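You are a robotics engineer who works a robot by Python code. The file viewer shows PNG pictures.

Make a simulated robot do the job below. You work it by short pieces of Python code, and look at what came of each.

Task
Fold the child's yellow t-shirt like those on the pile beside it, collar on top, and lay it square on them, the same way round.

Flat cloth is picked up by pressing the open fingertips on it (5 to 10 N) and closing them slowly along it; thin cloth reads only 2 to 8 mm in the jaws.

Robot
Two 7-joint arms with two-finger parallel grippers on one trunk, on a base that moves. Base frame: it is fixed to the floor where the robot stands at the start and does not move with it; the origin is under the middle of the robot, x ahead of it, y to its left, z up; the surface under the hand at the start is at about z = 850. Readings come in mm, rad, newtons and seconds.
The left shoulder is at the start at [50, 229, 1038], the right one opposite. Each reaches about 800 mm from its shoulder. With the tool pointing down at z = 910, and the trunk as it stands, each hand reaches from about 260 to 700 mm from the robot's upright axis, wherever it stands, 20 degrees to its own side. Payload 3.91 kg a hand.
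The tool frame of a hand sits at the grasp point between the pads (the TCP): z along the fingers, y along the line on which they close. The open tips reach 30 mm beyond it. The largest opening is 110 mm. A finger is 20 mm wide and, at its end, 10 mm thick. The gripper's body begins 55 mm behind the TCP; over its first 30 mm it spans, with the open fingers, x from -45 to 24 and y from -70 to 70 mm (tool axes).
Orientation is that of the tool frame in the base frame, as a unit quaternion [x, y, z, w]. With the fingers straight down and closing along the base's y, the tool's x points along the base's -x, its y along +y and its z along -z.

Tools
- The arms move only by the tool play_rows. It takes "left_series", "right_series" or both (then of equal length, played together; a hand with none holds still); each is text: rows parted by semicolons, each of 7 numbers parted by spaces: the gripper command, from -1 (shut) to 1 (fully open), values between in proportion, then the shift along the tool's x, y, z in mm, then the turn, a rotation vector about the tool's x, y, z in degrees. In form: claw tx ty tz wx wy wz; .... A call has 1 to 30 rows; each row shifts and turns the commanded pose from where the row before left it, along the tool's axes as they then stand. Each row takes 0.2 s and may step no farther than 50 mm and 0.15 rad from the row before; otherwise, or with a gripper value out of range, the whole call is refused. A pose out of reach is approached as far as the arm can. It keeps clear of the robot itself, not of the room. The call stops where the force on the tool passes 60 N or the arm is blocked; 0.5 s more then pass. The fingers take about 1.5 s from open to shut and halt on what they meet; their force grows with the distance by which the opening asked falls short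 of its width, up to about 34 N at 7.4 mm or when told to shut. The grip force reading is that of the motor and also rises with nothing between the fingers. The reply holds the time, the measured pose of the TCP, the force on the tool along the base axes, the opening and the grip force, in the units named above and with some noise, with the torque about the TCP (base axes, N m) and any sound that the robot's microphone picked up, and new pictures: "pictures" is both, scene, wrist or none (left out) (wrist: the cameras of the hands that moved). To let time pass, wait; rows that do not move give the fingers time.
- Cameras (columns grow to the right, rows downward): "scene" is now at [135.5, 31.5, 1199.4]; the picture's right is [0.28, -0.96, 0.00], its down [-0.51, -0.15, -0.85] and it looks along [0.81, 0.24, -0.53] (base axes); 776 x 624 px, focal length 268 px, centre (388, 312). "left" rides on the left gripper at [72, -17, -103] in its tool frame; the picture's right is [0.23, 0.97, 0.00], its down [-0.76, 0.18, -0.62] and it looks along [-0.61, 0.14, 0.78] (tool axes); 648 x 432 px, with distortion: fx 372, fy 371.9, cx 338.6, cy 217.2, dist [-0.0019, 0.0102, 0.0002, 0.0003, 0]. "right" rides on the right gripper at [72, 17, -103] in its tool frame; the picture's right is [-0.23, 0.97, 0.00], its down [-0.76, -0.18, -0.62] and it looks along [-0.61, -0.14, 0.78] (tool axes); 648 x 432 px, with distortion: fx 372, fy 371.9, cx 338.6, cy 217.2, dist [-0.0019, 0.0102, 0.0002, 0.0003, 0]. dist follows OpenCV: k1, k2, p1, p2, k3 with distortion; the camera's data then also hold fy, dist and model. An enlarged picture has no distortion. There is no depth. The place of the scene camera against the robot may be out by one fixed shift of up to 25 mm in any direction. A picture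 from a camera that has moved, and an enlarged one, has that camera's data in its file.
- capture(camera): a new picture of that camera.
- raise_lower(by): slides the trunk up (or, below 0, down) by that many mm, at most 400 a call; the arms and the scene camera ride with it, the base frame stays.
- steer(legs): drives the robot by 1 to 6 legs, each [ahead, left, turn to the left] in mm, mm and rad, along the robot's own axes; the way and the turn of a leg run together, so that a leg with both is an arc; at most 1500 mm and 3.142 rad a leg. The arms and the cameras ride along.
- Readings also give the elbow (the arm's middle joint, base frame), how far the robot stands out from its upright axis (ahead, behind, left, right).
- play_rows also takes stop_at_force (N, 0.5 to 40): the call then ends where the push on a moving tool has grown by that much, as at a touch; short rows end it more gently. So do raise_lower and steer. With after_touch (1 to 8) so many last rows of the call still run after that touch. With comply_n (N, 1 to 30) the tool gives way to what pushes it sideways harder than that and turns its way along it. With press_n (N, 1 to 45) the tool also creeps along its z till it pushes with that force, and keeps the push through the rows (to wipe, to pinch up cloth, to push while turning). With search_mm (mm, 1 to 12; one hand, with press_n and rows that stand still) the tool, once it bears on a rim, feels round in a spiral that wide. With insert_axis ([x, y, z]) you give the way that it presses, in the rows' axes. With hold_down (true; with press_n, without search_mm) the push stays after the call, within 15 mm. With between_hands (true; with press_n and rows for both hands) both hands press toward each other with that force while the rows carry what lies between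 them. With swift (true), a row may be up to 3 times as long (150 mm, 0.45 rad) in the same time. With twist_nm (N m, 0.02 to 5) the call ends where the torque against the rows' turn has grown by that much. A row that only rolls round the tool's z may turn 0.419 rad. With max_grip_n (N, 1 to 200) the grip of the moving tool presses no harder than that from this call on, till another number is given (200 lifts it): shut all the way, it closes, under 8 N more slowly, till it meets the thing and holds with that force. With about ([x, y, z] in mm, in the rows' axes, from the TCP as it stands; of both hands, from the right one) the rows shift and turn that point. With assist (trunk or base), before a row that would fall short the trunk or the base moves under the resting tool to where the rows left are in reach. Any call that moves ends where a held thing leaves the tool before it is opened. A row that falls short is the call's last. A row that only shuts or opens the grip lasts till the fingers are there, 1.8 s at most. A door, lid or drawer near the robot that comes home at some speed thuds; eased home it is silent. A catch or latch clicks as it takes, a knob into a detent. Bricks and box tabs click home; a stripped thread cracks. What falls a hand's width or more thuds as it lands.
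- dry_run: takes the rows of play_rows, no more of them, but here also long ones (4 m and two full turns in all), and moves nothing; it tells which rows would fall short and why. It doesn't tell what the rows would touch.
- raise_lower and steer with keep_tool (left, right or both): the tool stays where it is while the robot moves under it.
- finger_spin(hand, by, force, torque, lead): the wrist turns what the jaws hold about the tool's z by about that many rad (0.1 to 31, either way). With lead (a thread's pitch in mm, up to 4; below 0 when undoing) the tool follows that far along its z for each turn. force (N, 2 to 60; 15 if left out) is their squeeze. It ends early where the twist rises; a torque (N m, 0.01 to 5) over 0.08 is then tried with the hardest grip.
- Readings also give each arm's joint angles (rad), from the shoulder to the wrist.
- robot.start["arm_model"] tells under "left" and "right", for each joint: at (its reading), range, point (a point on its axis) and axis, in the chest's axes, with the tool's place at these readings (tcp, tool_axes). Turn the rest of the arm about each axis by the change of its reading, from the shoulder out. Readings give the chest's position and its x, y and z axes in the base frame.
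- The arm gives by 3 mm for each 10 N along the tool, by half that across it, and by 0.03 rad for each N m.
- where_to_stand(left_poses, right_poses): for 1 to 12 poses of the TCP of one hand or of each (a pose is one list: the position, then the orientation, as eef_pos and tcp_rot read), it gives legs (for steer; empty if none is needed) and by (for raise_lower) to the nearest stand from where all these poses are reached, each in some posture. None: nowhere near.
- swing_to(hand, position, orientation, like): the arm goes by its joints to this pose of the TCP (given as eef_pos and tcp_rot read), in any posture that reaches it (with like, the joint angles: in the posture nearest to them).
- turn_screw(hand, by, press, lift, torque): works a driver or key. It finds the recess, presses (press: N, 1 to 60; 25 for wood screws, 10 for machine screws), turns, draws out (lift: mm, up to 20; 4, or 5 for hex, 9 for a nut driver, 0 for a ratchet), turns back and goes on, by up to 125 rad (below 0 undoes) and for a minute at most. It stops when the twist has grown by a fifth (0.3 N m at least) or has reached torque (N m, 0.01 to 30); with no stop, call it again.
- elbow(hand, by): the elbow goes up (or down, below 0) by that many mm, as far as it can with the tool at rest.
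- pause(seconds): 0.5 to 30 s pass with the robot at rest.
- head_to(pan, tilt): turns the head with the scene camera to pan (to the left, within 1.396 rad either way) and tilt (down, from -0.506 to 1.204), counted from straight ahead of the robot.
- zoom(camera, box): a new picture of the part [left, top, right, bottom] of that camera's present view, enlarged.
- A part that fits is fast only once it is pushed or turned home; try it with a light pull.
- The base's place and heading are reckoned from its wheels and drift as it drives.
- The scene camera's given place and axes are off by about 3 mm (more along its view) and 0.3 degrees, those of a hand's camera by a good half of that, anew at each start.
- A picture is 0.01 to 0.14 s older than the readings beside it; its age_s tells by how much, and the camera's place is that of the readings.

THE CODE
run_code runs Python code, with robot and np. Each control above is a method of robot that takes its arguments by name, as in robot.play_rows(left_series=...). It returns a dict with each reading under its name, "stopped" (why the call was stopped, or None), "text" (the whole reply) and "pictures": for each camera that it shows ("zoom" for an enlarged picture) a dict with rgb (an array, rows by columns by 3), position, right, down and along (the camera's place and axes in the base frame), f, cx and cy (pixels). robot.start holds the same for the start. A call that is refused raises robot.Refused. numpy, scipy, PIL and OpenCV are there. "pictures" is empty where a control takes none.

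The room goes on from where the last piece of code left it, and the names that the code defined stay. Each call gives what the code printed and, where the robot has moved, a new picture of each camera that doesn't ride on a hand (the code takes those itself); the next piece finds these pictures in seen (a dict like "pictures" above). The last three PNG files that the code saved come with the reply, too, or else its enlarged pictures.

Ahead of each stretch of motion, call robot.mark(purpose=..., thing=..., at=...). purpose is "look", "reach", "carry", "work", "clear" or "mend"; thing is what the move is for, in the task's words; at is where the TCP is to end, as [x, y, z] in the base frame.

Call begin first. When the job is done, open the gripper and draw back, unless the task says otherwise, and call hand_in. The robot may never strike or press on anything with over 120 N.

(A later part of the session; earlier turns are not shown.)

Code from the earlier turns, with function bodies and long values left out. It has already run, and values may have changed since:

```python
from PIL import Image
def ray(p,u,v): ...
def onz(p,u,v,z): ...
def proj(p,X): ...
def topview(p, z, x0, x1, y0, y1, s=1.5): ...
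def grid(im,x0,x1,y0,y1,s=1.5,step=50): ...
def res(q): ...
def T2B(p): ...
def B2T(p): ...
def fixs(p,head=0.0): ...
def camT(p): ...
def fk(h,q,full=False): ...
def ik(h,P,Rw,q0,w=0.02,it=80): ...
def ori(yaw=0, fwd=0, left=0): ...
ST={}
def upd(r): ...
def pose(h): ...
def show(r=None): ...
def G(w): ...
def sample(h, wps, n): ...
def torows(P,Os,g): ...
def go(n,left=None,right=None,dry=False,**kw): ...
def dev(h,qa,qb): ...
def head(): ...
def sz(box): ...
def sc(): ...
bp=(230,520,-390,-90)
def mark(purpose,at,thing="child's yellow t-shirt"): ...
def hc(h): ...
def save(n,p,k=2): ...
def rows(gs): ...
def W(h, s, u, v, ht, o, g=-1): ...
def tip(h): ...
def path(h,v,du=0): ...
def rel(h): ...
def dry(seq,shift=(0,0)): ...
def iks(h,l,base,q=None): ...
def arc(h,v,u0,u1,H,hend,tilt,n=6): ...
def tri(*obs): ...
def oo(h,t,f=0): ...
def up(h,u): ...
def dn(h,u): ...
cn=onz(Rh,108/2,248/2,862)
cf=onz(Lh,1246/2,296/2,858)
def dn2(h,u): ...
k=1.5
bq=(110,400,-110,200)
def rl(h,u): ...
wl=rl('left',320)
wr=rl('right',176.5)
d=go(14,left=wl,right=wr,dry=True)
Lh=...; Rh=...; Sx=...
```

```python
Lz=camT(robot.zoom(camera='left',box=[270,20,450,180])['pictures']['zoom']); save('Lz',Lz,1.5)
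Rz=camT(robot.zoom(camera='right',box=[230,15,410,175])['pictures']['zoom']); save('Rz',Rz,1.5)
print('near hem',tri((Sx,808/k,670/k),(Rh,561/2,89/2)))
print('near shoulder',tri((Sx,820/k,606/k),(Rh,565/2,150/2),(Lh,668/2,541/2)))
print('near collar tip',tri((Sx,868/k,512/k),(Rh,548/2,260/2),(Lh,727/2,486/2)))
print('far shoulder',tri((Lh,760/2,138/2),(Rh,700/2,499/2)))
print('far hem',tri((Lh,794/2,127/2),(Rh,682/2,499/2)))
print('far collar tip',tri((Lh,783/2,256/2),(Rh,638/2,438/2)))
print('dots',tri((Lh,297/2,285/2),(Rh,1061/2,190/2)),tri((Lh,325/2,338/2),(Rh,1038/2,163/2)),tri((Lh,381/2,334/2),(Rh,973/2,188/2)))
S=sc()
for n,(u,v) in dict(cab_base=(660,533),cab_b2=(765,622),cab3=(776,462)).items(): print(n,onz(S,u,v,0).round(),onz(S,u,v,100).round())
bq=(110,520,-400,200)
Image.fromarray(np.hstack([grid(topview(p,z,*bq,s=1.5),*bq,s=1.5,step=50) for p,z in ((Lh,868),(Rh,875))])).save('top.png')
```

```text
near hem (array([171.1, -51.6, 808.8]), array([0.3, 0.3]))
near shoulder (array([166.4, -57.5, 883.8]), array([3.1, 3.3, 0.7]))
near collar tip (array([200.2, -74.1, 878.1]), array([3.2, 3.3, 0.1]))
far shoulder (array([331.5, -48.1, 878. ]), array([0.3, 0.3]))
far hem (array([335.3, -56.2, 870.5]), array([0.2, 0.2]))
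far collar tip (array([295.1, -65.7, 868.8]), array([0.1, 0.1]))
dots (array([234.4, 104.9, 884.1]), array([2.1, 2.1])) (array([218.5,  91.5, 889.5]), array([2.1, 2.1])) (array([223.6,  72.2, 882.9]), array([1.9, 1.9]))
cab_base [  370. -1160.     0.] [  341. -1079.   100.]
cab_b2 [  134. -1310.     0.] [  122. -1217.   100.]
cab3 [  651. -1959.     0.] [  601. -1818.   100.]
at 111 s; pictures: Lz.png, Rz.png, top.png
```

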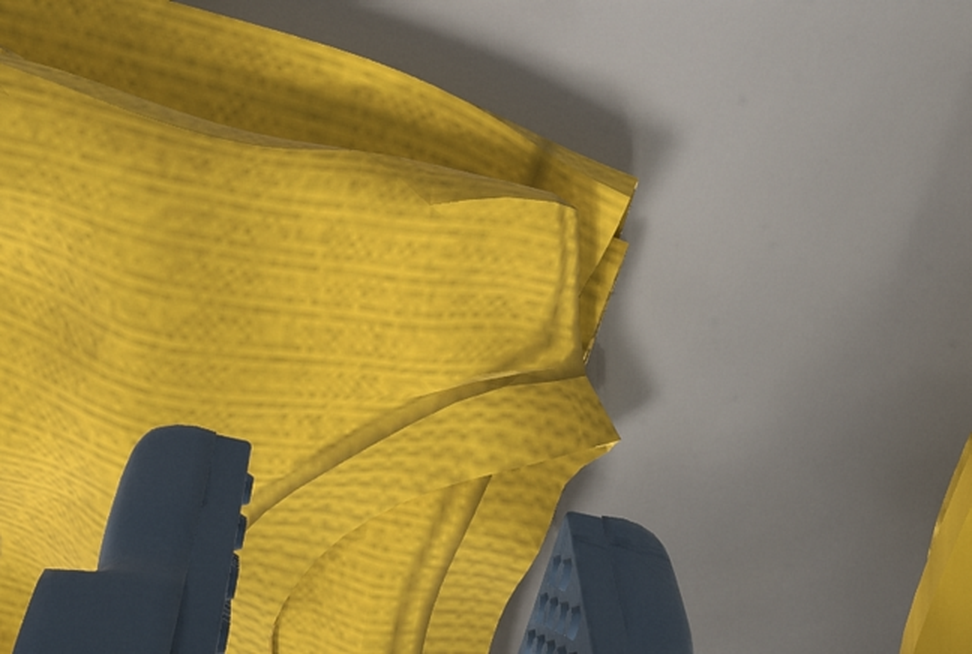

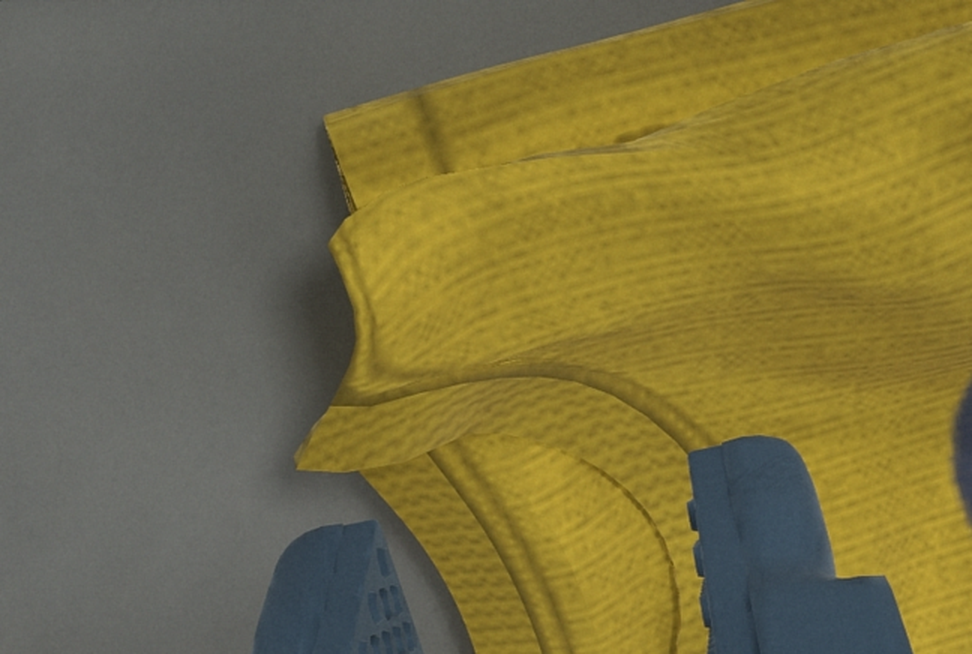

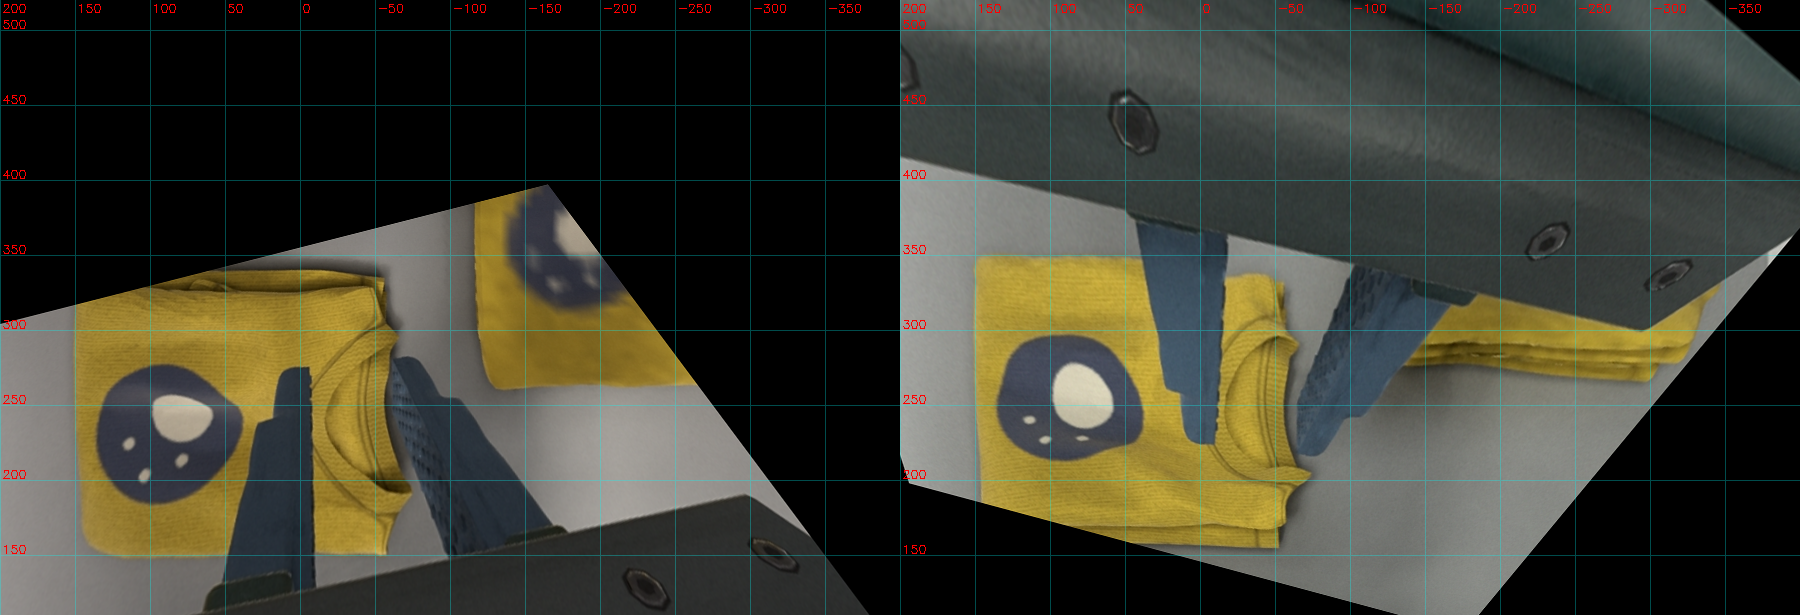

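```python
g=G(46)
def o4(h,t,f=0): return ori(-180,f,t) if h=='left' else ori(0,f,t)
wl=[W('left',0.6,319,-37,50,o4('left',8),g),W('left',1,319,-37,9,o4('left',7),g)]
wr=[W('right',0.6,178,-38,50,o4('right',8),g),W('right',1,178,-38,9,o4('right',7),g)]
d=go(9,left=wl,right=wr,dry=True)
if 'every row' in d['text']:
    mark('reach',wl[-1][1])
    r=go(9,left=wl,right=wr)
    r=robot.play_rows(left_series=rows([g]*5),right_series=rows([g]*5),press_n=8); show(r); print(tip('left'),tip('right'))
    Lh,Rh=hc('left'),hc('right'); save('L',Lh); save('R',Rh)
```

```text
every row is in reach
stopped: None clock 112.9
left T [318.6 -40.2 885.9] z [-0.    0.12 -0.99] y [ 0.   -0.99 -0.12] F [0.6, 0.3, 0.4] w 44.9 g 0.1 q [ 1.57  0.13 -1.95  1.4   1.6  -1.32 -1.88] el [ 212.  197. 1182.]
right T [178.5 -41.1 893.4] z [-0.    0.13 -0.99] y [-0.01  0.99  0.13] F [0.3, 0.4, 0.7] w 44.9 g 0.4 q [ 1.59  0.26 -1.96  1.98 -1.73  1.09 -1.4 ] el [ 208. -346. 1189.]
stopped: None clock 114.2
left T [318.4 -39.6 881. ] z [-0.    0.12 -0.99] y [ 0.   -0.99 -0.12] F [0.1, 0.2, 8.2] w 44.7 g 0.0 q [ 1.55  0.13 -1.95  1.39  1.59 -1.31 -1.88] el [ 212.  196. 1179.]
right T [177.8 -40.3 886.1] z [-0.    0.13 -0.99] y [-0.01  0.99  0.13] F [0.7, -0.7, 6.5] w 44.9 g 0.1 q [ 1.57  0.25 -1.97  1.97 -1.75  1.08 -1.39] el [ 208. -343. 1184.]
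[318.41824795 -36.03150266   3.51712675] [177.75821778 -36.44377515   1.74672691]
at 114 s; pictures: scene, L.png, R.png
```

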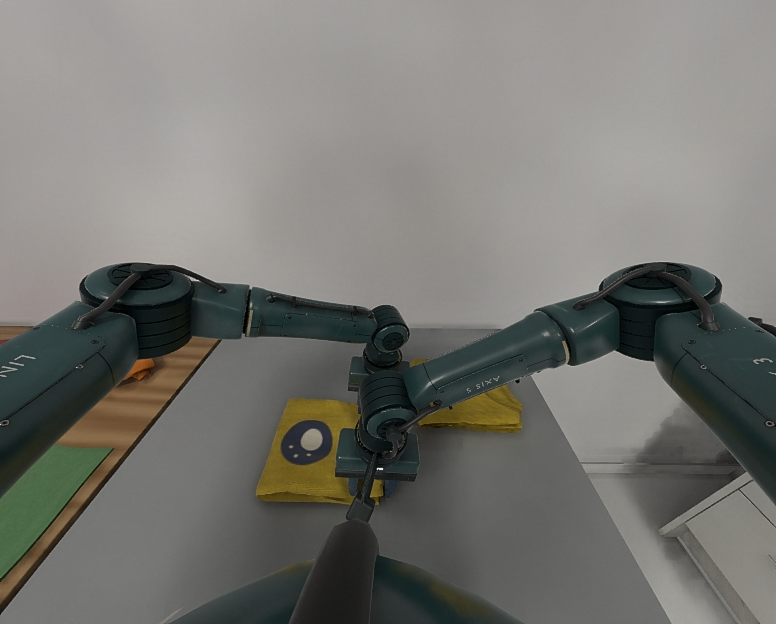

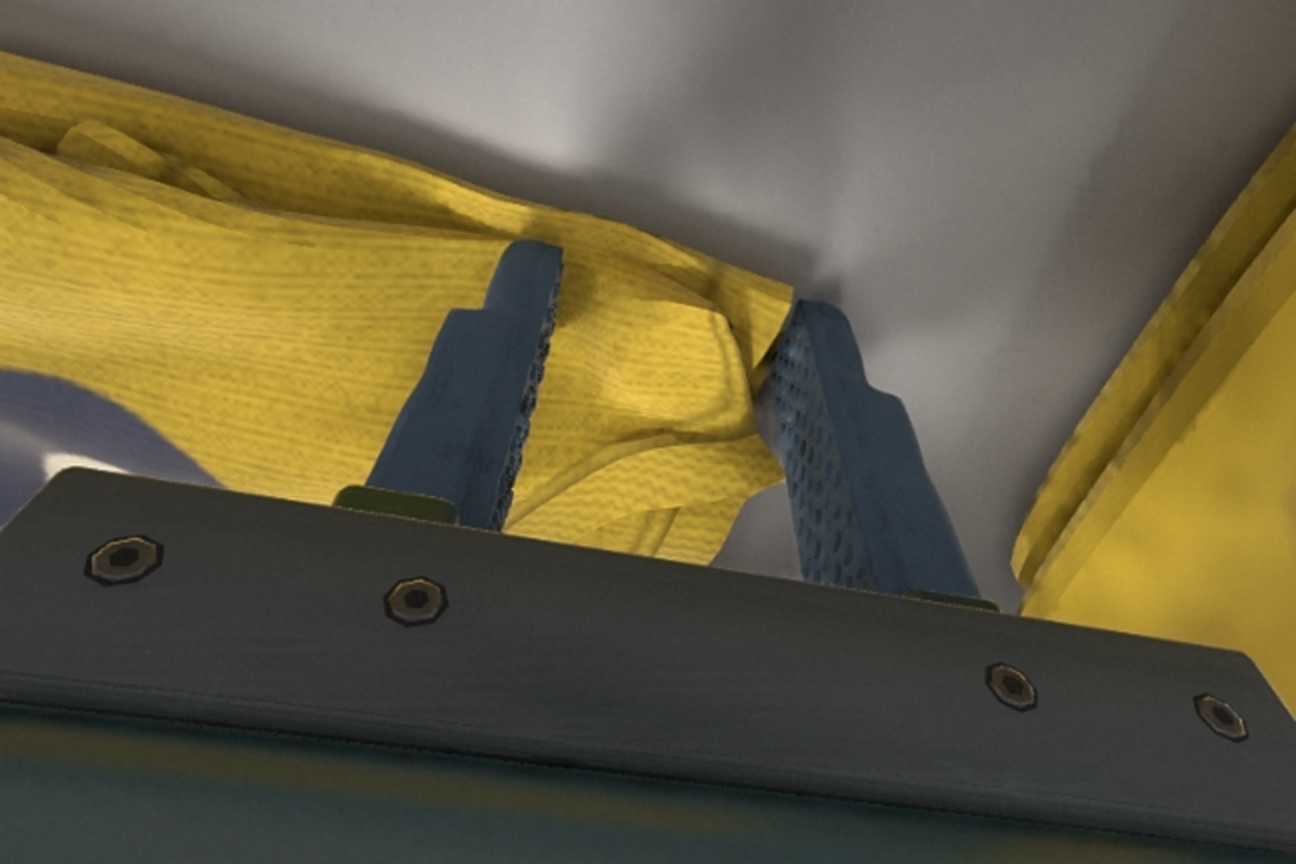

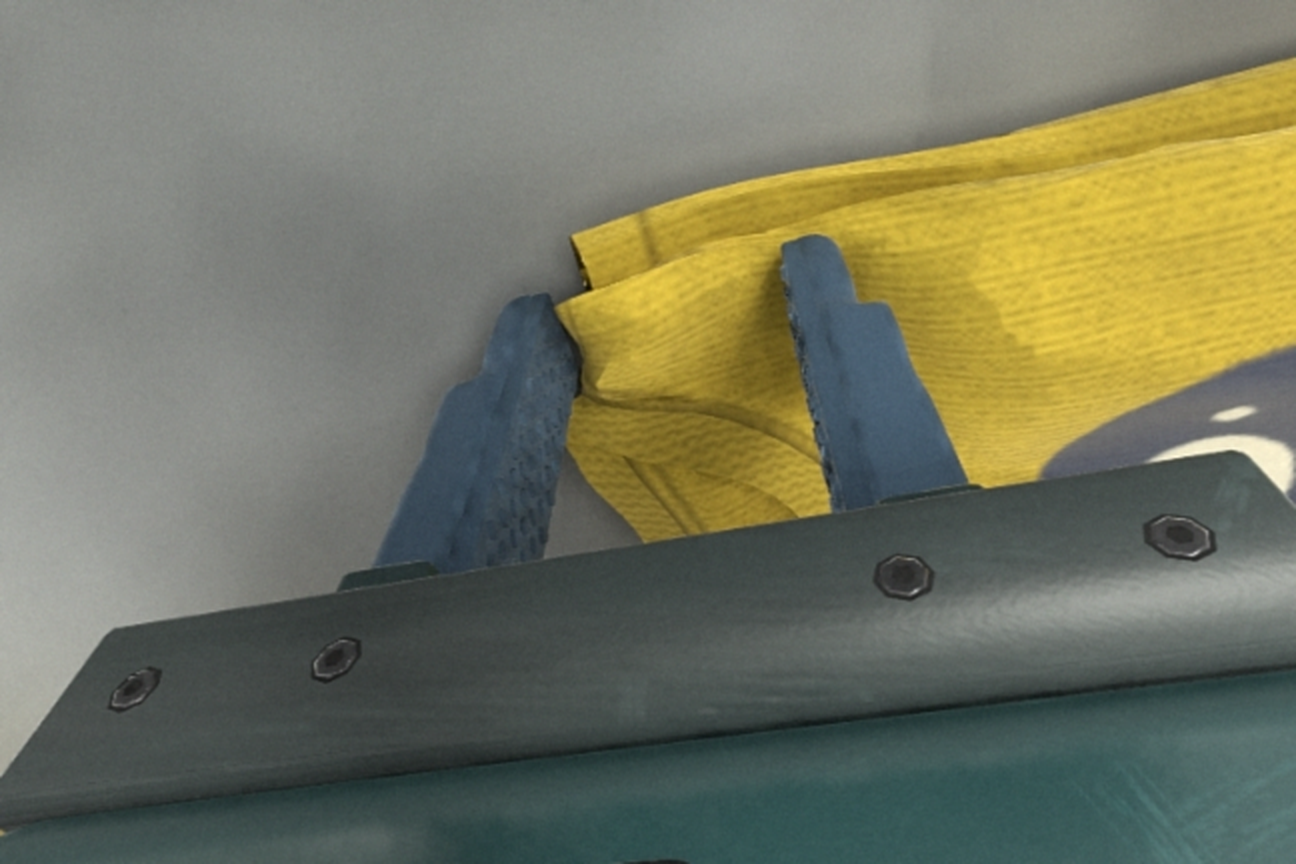

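```python
def cl(h):
    u,v,ht=tip(h)
    return [W(h,10/12,u,v,ht,o4(h,17),-1),W(h,1,u,v,ht,o4(h,17),-1)]
mark('work',pose('left')[0])
r=go(12,left=cl('left'),right=cl('right'),press_n=8); print(tip('left'),tip('right'))
Lh,Rh=hc('left'),hc('right'); save('L',Lh); save('R',Rh)
```

```text
stopped: None clock 116.9
left T [318.4 -45.3 882.1] z [ 0.    0.3  -0.95] y [ 0.   -0.95 -0.3 ] F [-0.1, 1.3, 10.0] w 8.1 g 33.4 q [ 1.56 -0.   -1.99  1.27  1.59 -1.46 -1.86] el [ 212.  154. 1179.]
right T [178.6 -45.  885.9] z [ 0.01  0.29 -0.96] y [0.   0.96 0.29] F [2.2, 0.6, 7.4] w 8.4 g 34.1 q [ 1.53  0.38 -1.96  2.04 -1.85  0.94 -1.41] el [ 198. -382. 1172.]
[318.48432808 -36.30368247   5.77015188] [178.79752402 -36.22688374   2.61709411]
at 117 s; pictures: scene, L.png, R.png
```

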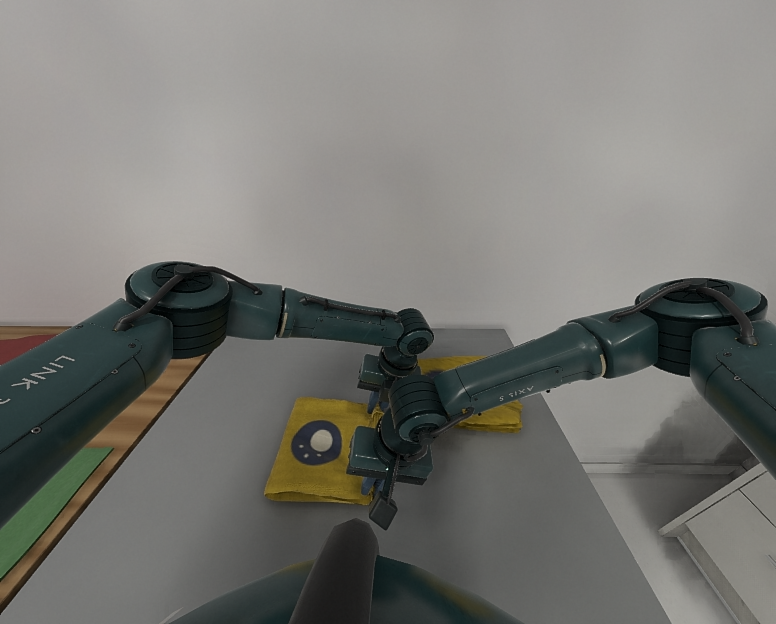

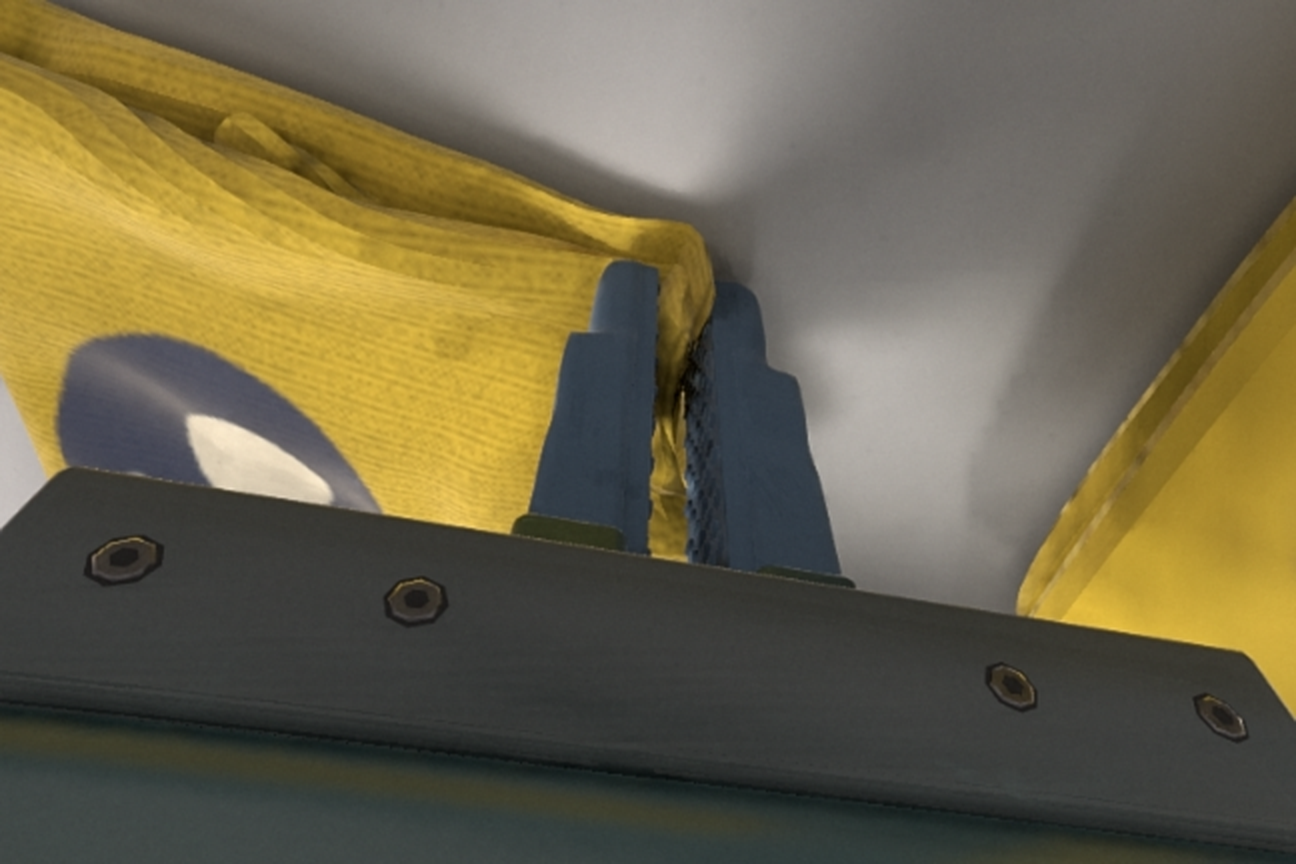

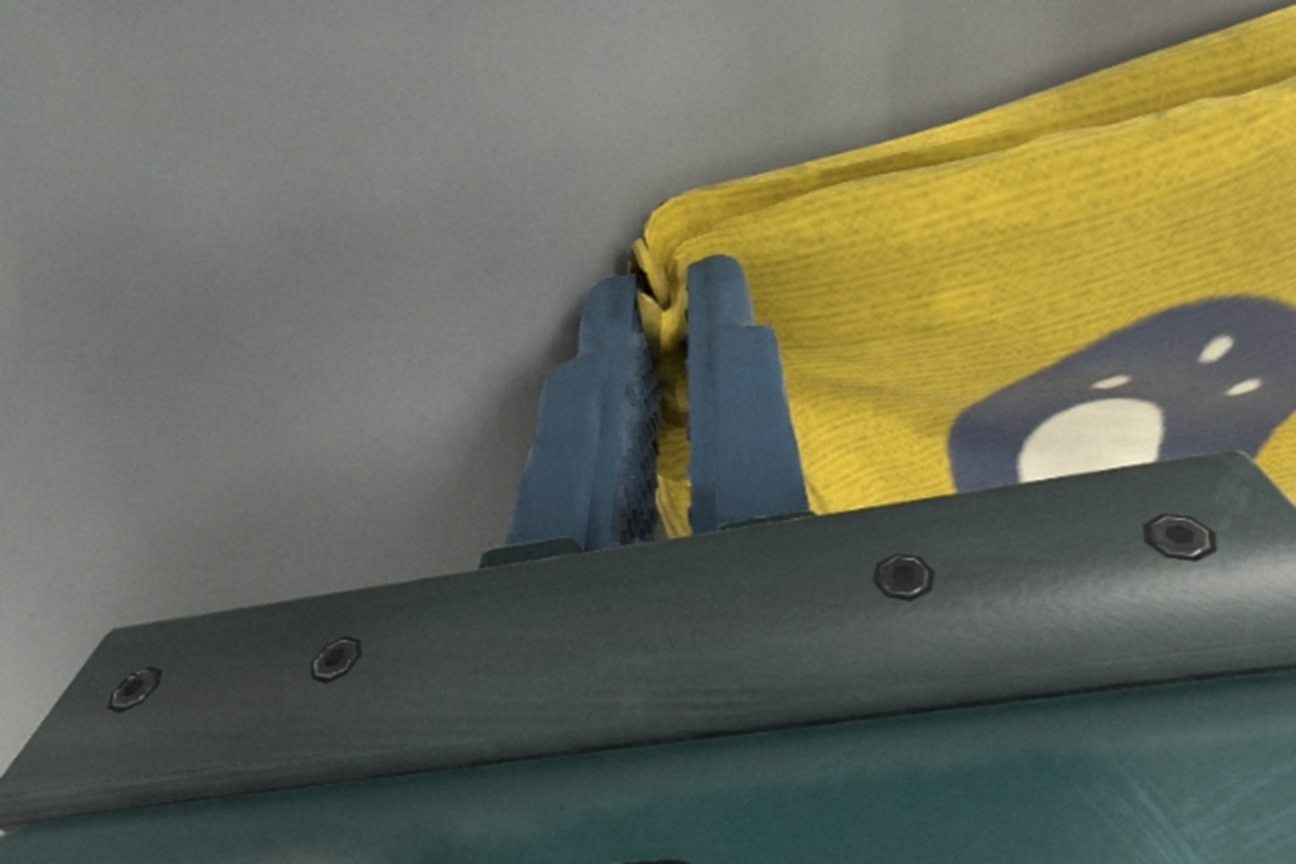

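```python
def lift(h,u): return [W(h,0.15,u,-28,30,o4(h,18)),W(h,0.6,u+25,70,140,o4(h,20)),W(h,0.8,u+65,120,200,o4(h,20)),W(h,1,u+116,140,235,o4(h,20))]
wl=lift('left',318.5); wr=lift('right',178.7)
d=go(20,left=wl,right=wr,dry=True)
dry({'left':wl[-1:]+[W('left',0,434.5,-282+280,45,o4('left',22))],'right':wr[-1:]+[W('right',0,294.7,-282+280,45,o4('right',22))]})
dry({'left':wl[-1:]+[W('left',0,434.5,-282+310,45,o4('left',22))],'right':wr[-1:]+[W('right',0,294.7,-282+310,45,o4('right',22))]})
if 'every row' in d['text']:
    mark('carry',wl[-1][1])
    r=go(20,left=wl,right=wr)
    Lh,Rh=hc('left'),hc('right'); save('L',Lh); save('R',Rh)
    Sx=sz([200,240,560,480]); save('S',Sx,1.5)
```

```text
every row is in reach
every row is in reach
every row is in reach
stopped: None clock 121.3
left T [ 436.   129.7 1105. ] z [-0.    0.34 -0.94] y [-0.   -0.94 -0.34] F [0.4, 0.3, -0.6] w 7.8 g 33.2 q [ 1.9   0.27 -1.9   1.02  1.69 -1.76 -2.48] el [ 192.  239. 1285.]
right T [ 295.3  131.1 1112.7] z [-0.01  0.34 -0.94] y [0.   0.94 0.34] F [0.8, 0.7, 0.6] w 8.4 g 33.1 q [ 1.78 -0.16 -1.53  1.13 -1.28  1.34 -1.84] el [ 199. -215. 1258.]
at 122 s; pictures: scene, L.png, R.png, S.png
```

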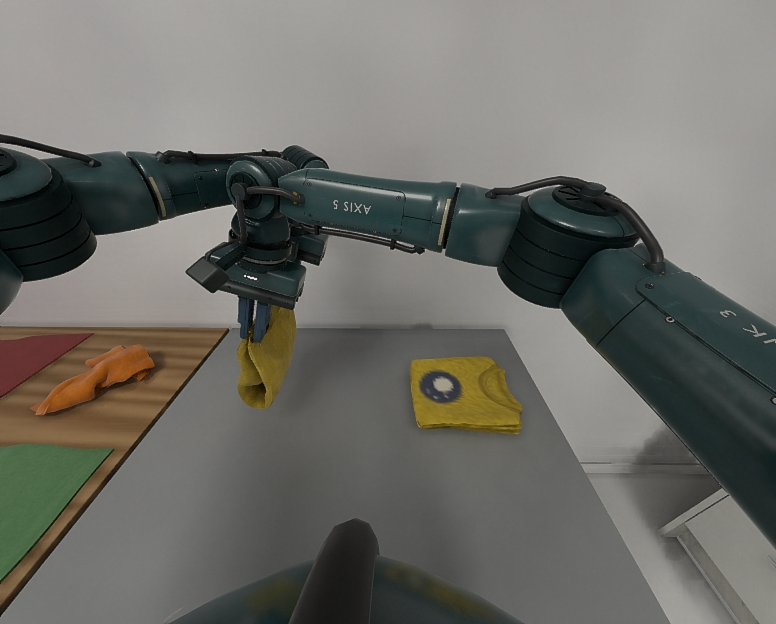

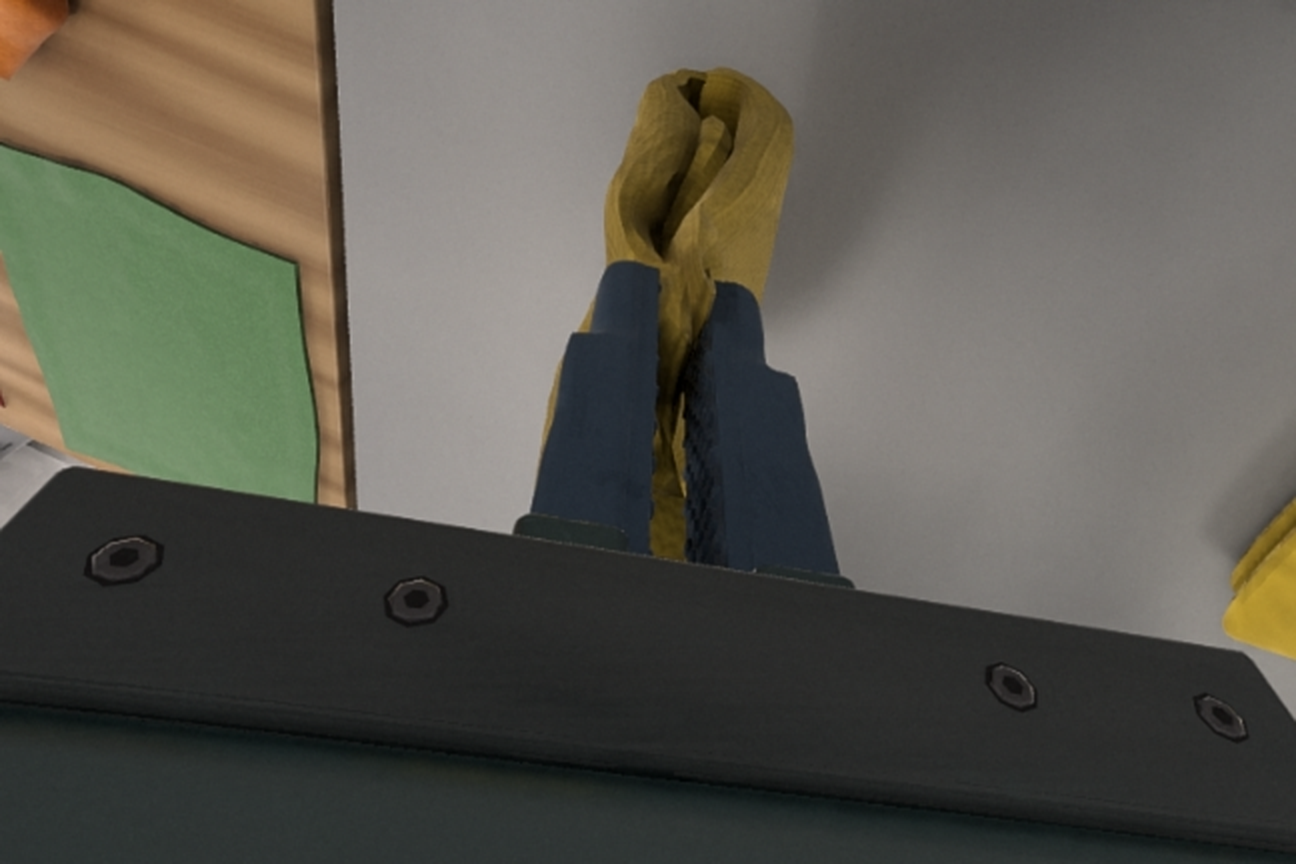

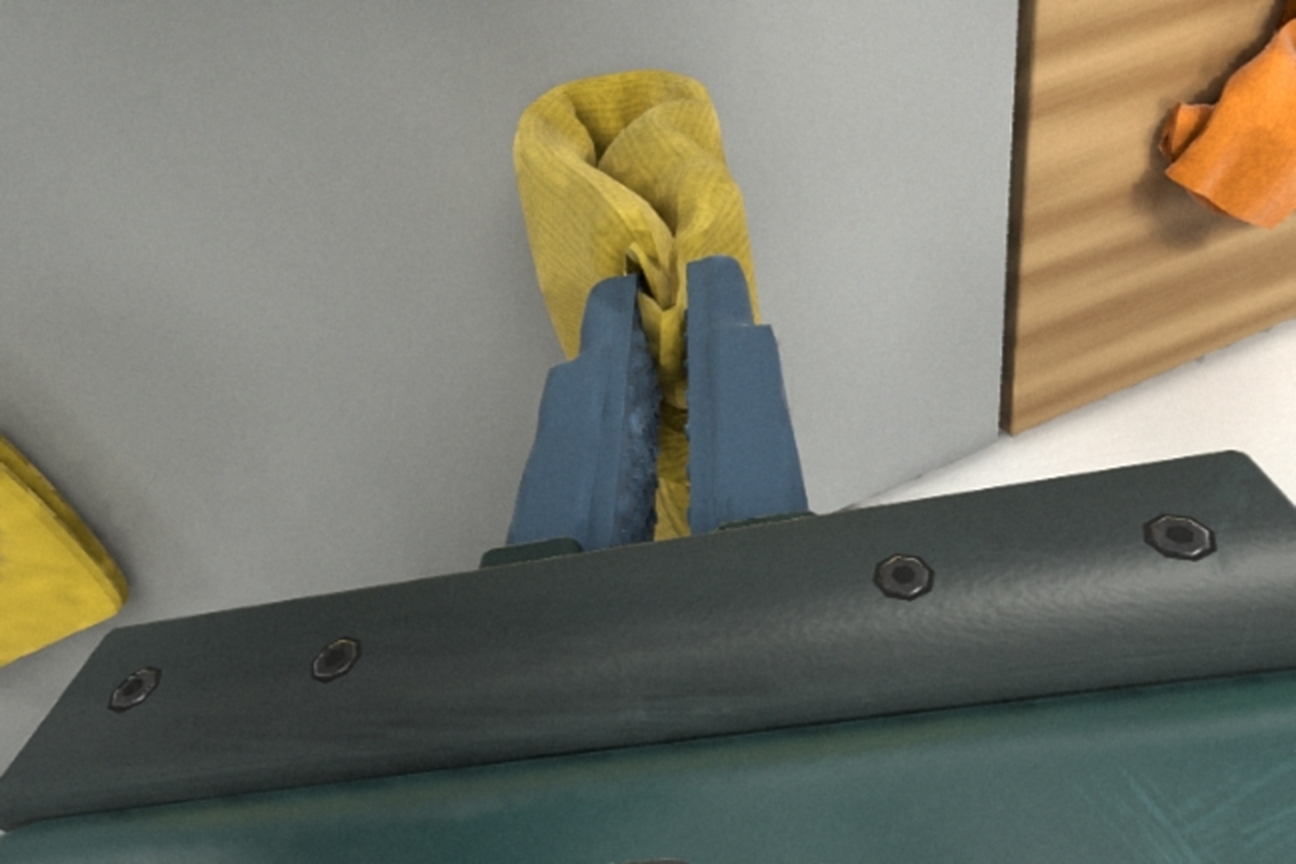

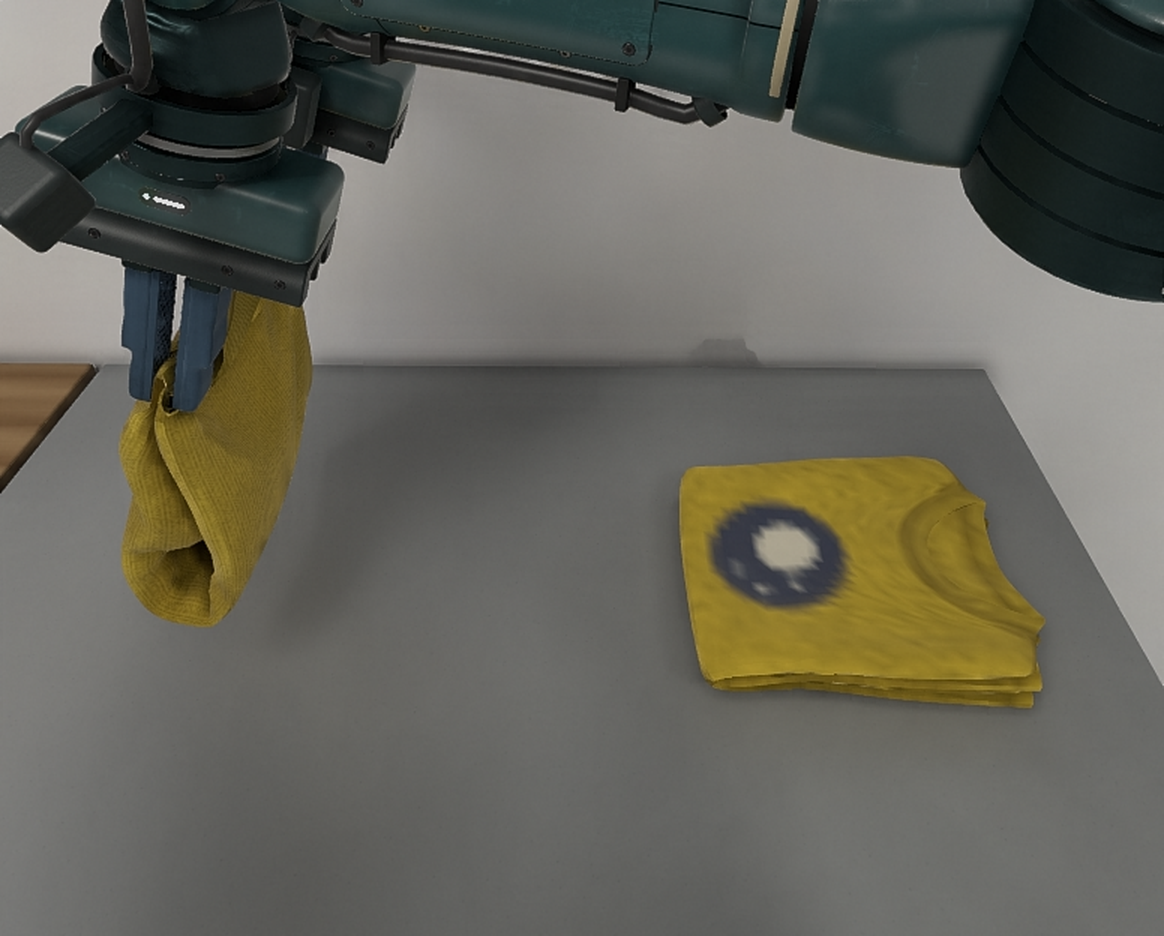

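```python
dry({'left':[W('left',0,434.5,-284+260,42,o4('left',20))],'right':[W('right',0,294.7,-284+260,42,o4('right',20))]})
Pc=sz([400,340,540,450])
Image.fromarray(grid(topview(Pc,886,*bp,s=2.2),*bp,s=2.2,step=25)).save('pile0.png')
mark('carry',(436,-130,1105))
r=robot.steer(legs=[[0,-260,0]]); show(r); print(B2T(ST['chest position']),ST['robot x, y, heading'],tip('left'),tip('right'))
Lh,Rh=hc('left'),hc('right')
Sx=sz([200,260,480,480]); save('S',Sx,1.5)
Image.fromarray(np.hstack([grid(topview(p,z,*bp,s=2.0),*bp,s=2.0,step=25) for p,z in ((Sx,886),(Lh,884),(Rh,890))])).save('top.png')
```

```text
every row is in reach
stopped: None clock 124.4
left T [ 435.1 -124.9 1105.9] z [-0.    0.34 -0.94] y [-0.   -0.94 -0.34] F [0.4, 0.2, -0.5] w 7.8 g 32.8 q [ 1.9   0.27 -1.9   1.02  1.69 -1.76 -2.48] el [ 191.  -14. 1285.]
right T [ 294.5 -124.5 1112.7] z [-0.01  0.34 -0.94] y [0.   0.94 0.34] F [0.7, 0.3, 0.5] w 8.4 g 32.9 q [ 1.78 -0.16 -1.53  1.13 -1.28  1.34 -1.84] el [ 198. -469. 1258.]
[-147.49383554 -311.27581175 1193.4       ] [388.6, -327.4, 0.123] [ 435.03189682 -114.6422239   230.02372881] [ 294.30525763 -114.42086942  229.84451093]
at 124 s; pictures: scene, pile0.png, S.png, top.png
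```

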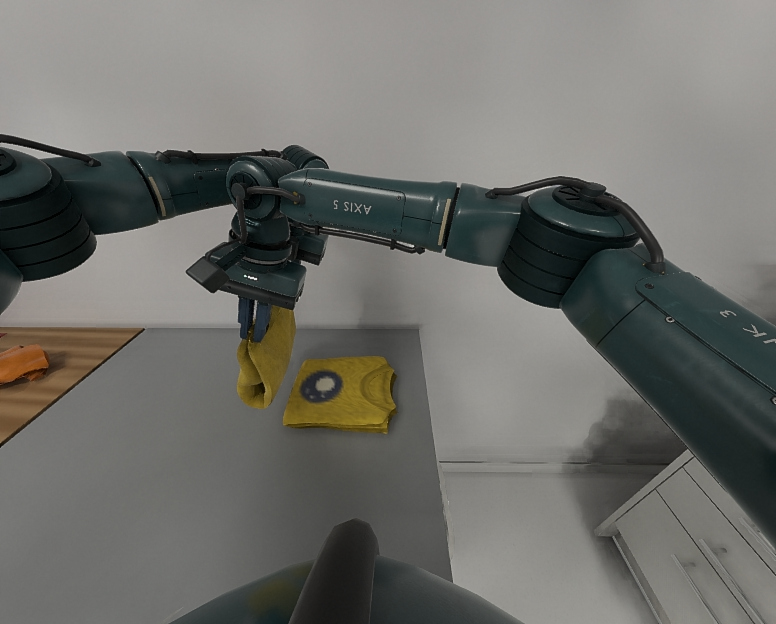

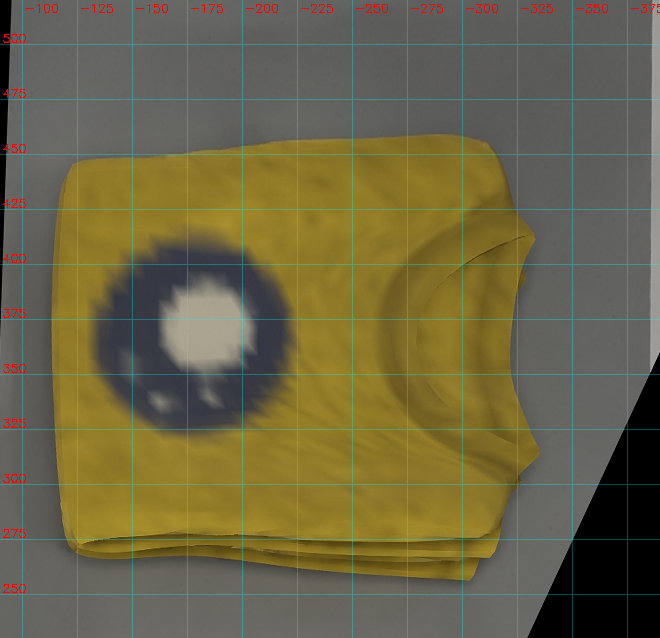

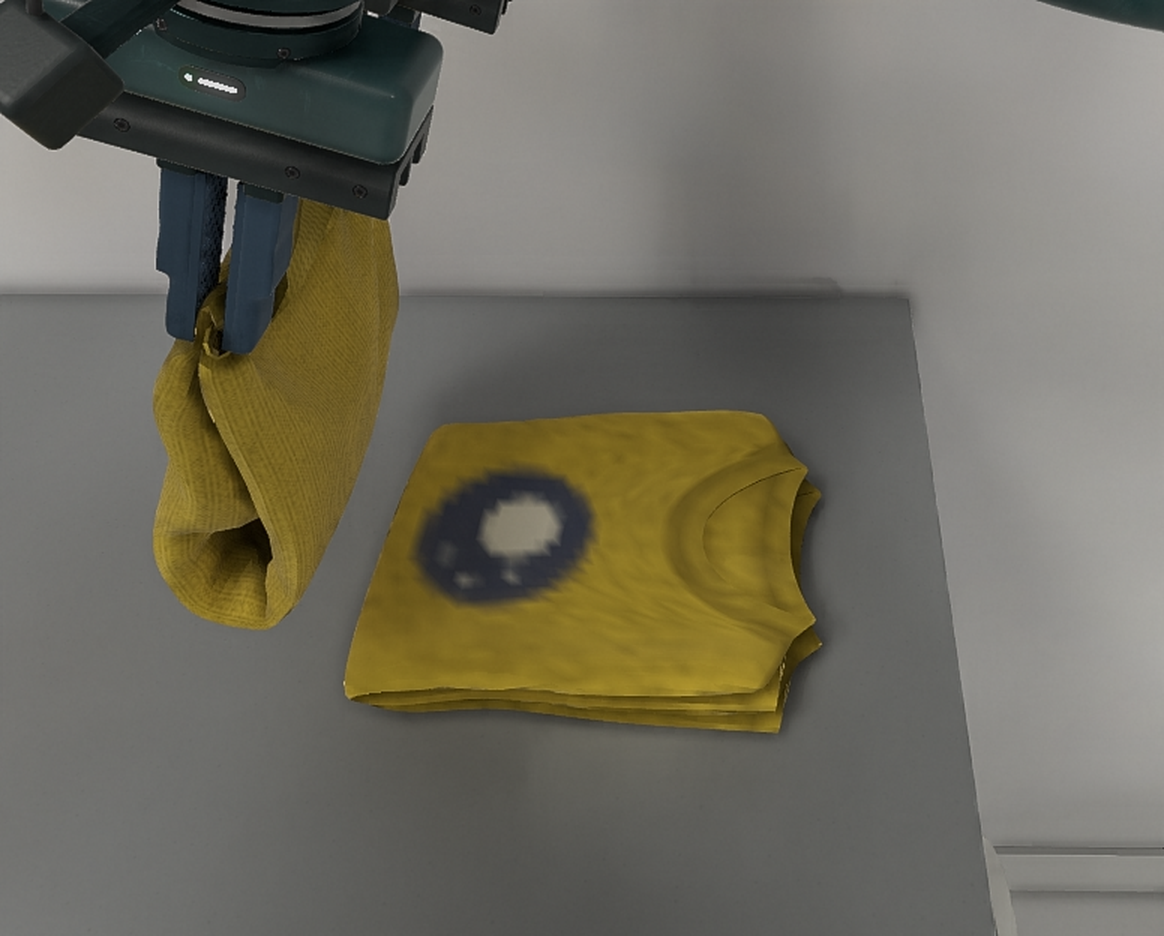

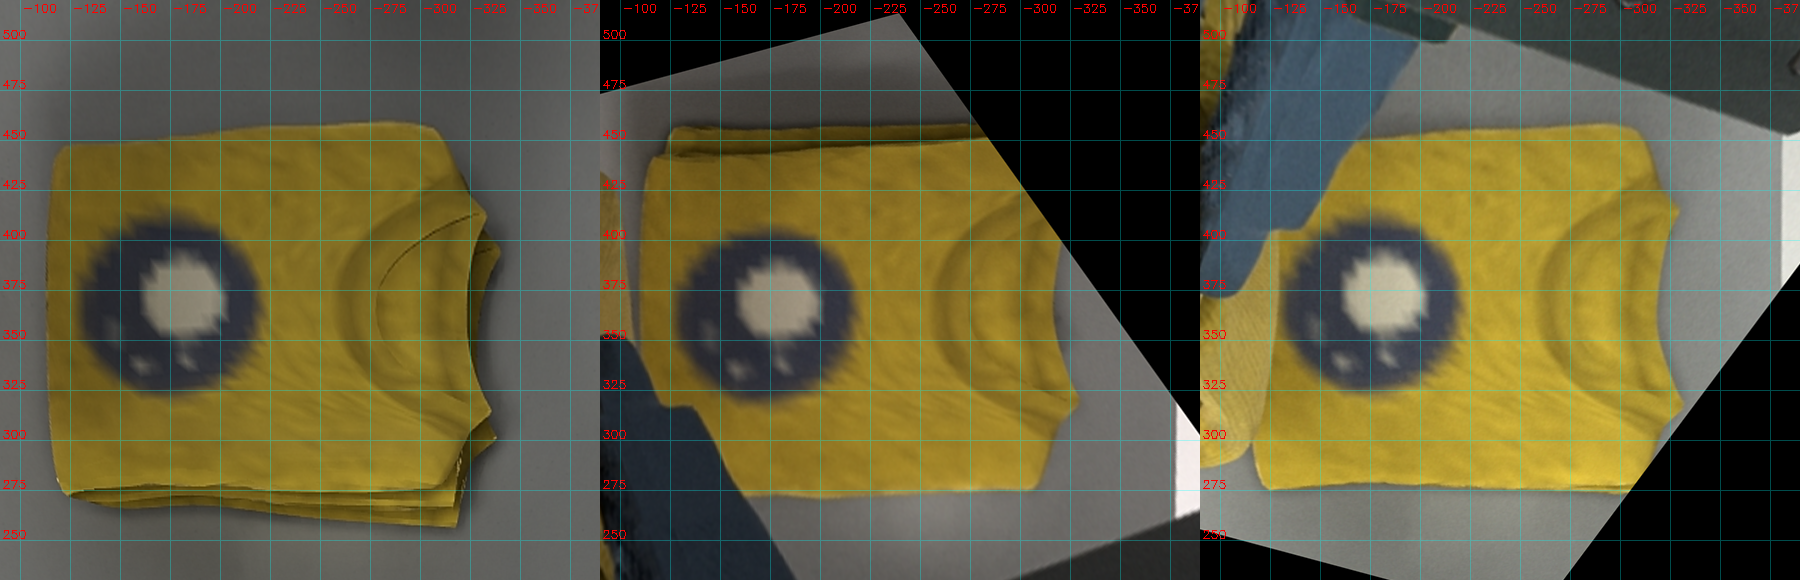

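```python
def lay(h,u,dv,du):
    return [W(h,0.14,u,-134,210,o4(h,20)),W(h,0.4,u+du*.3,-183+dv*.3,168,o4(h,21)),W(h,0.7,u+du*.7,-242+dv*.7,104,o4(h,22)),W(h,0.9,u+du,-274+dv,62,o4(h,22)),W(h,1,u+du,-279+dv,48,o4(h,22))]
wl=lay('left',435,1.5,2); wr=lay('right',294.5,-1.5,2)
d=go(20,left=wl,right=wr,dry=True)
if 'every row' in d['text']:
    mark('carry',wl[-1][1])
    r=go(20,left=wl,right=wr); print(tip('left'),tip('right'))
    Lh,Rh=hc('left'),hc('right'); save('L',Lh); save('R',Rh)
    Sx=sz([250,310,450,460]); save('S',Sx,1.5)
```

```text
every row is in reach
stopped: None clock 128.9
left T [ 436.5 -287.4  925.9] z [-0.    0.37 -0.93] y [ 0.   -0.93 -0.37] F [0.5, 0.3, 3.9] w 7.8 g 33.9 q [ 1.45 -0.36 -1.96  0.25  1.57 -1.6  -2.52] el [ 182. -208. 1153.]
right T [ 296.8 -290.6  932.3] z [ 0.    0.37 -0.93] y [-0.    0.93  0.37] F [1.1, -0.3, 3.7] w 8.4 g 33.4 q [ 1.48  0.39 -1.73  1.66 -1.56  1.02 -1.9 ] el [ 195. -638. 1165.]
[ 436.49556845 -276.14723395   50.3743682 ] [ 296.88305695 -279.54021414   49.82672287]
at 129 s; pictures: scene, L.png, R.png, S.png
```

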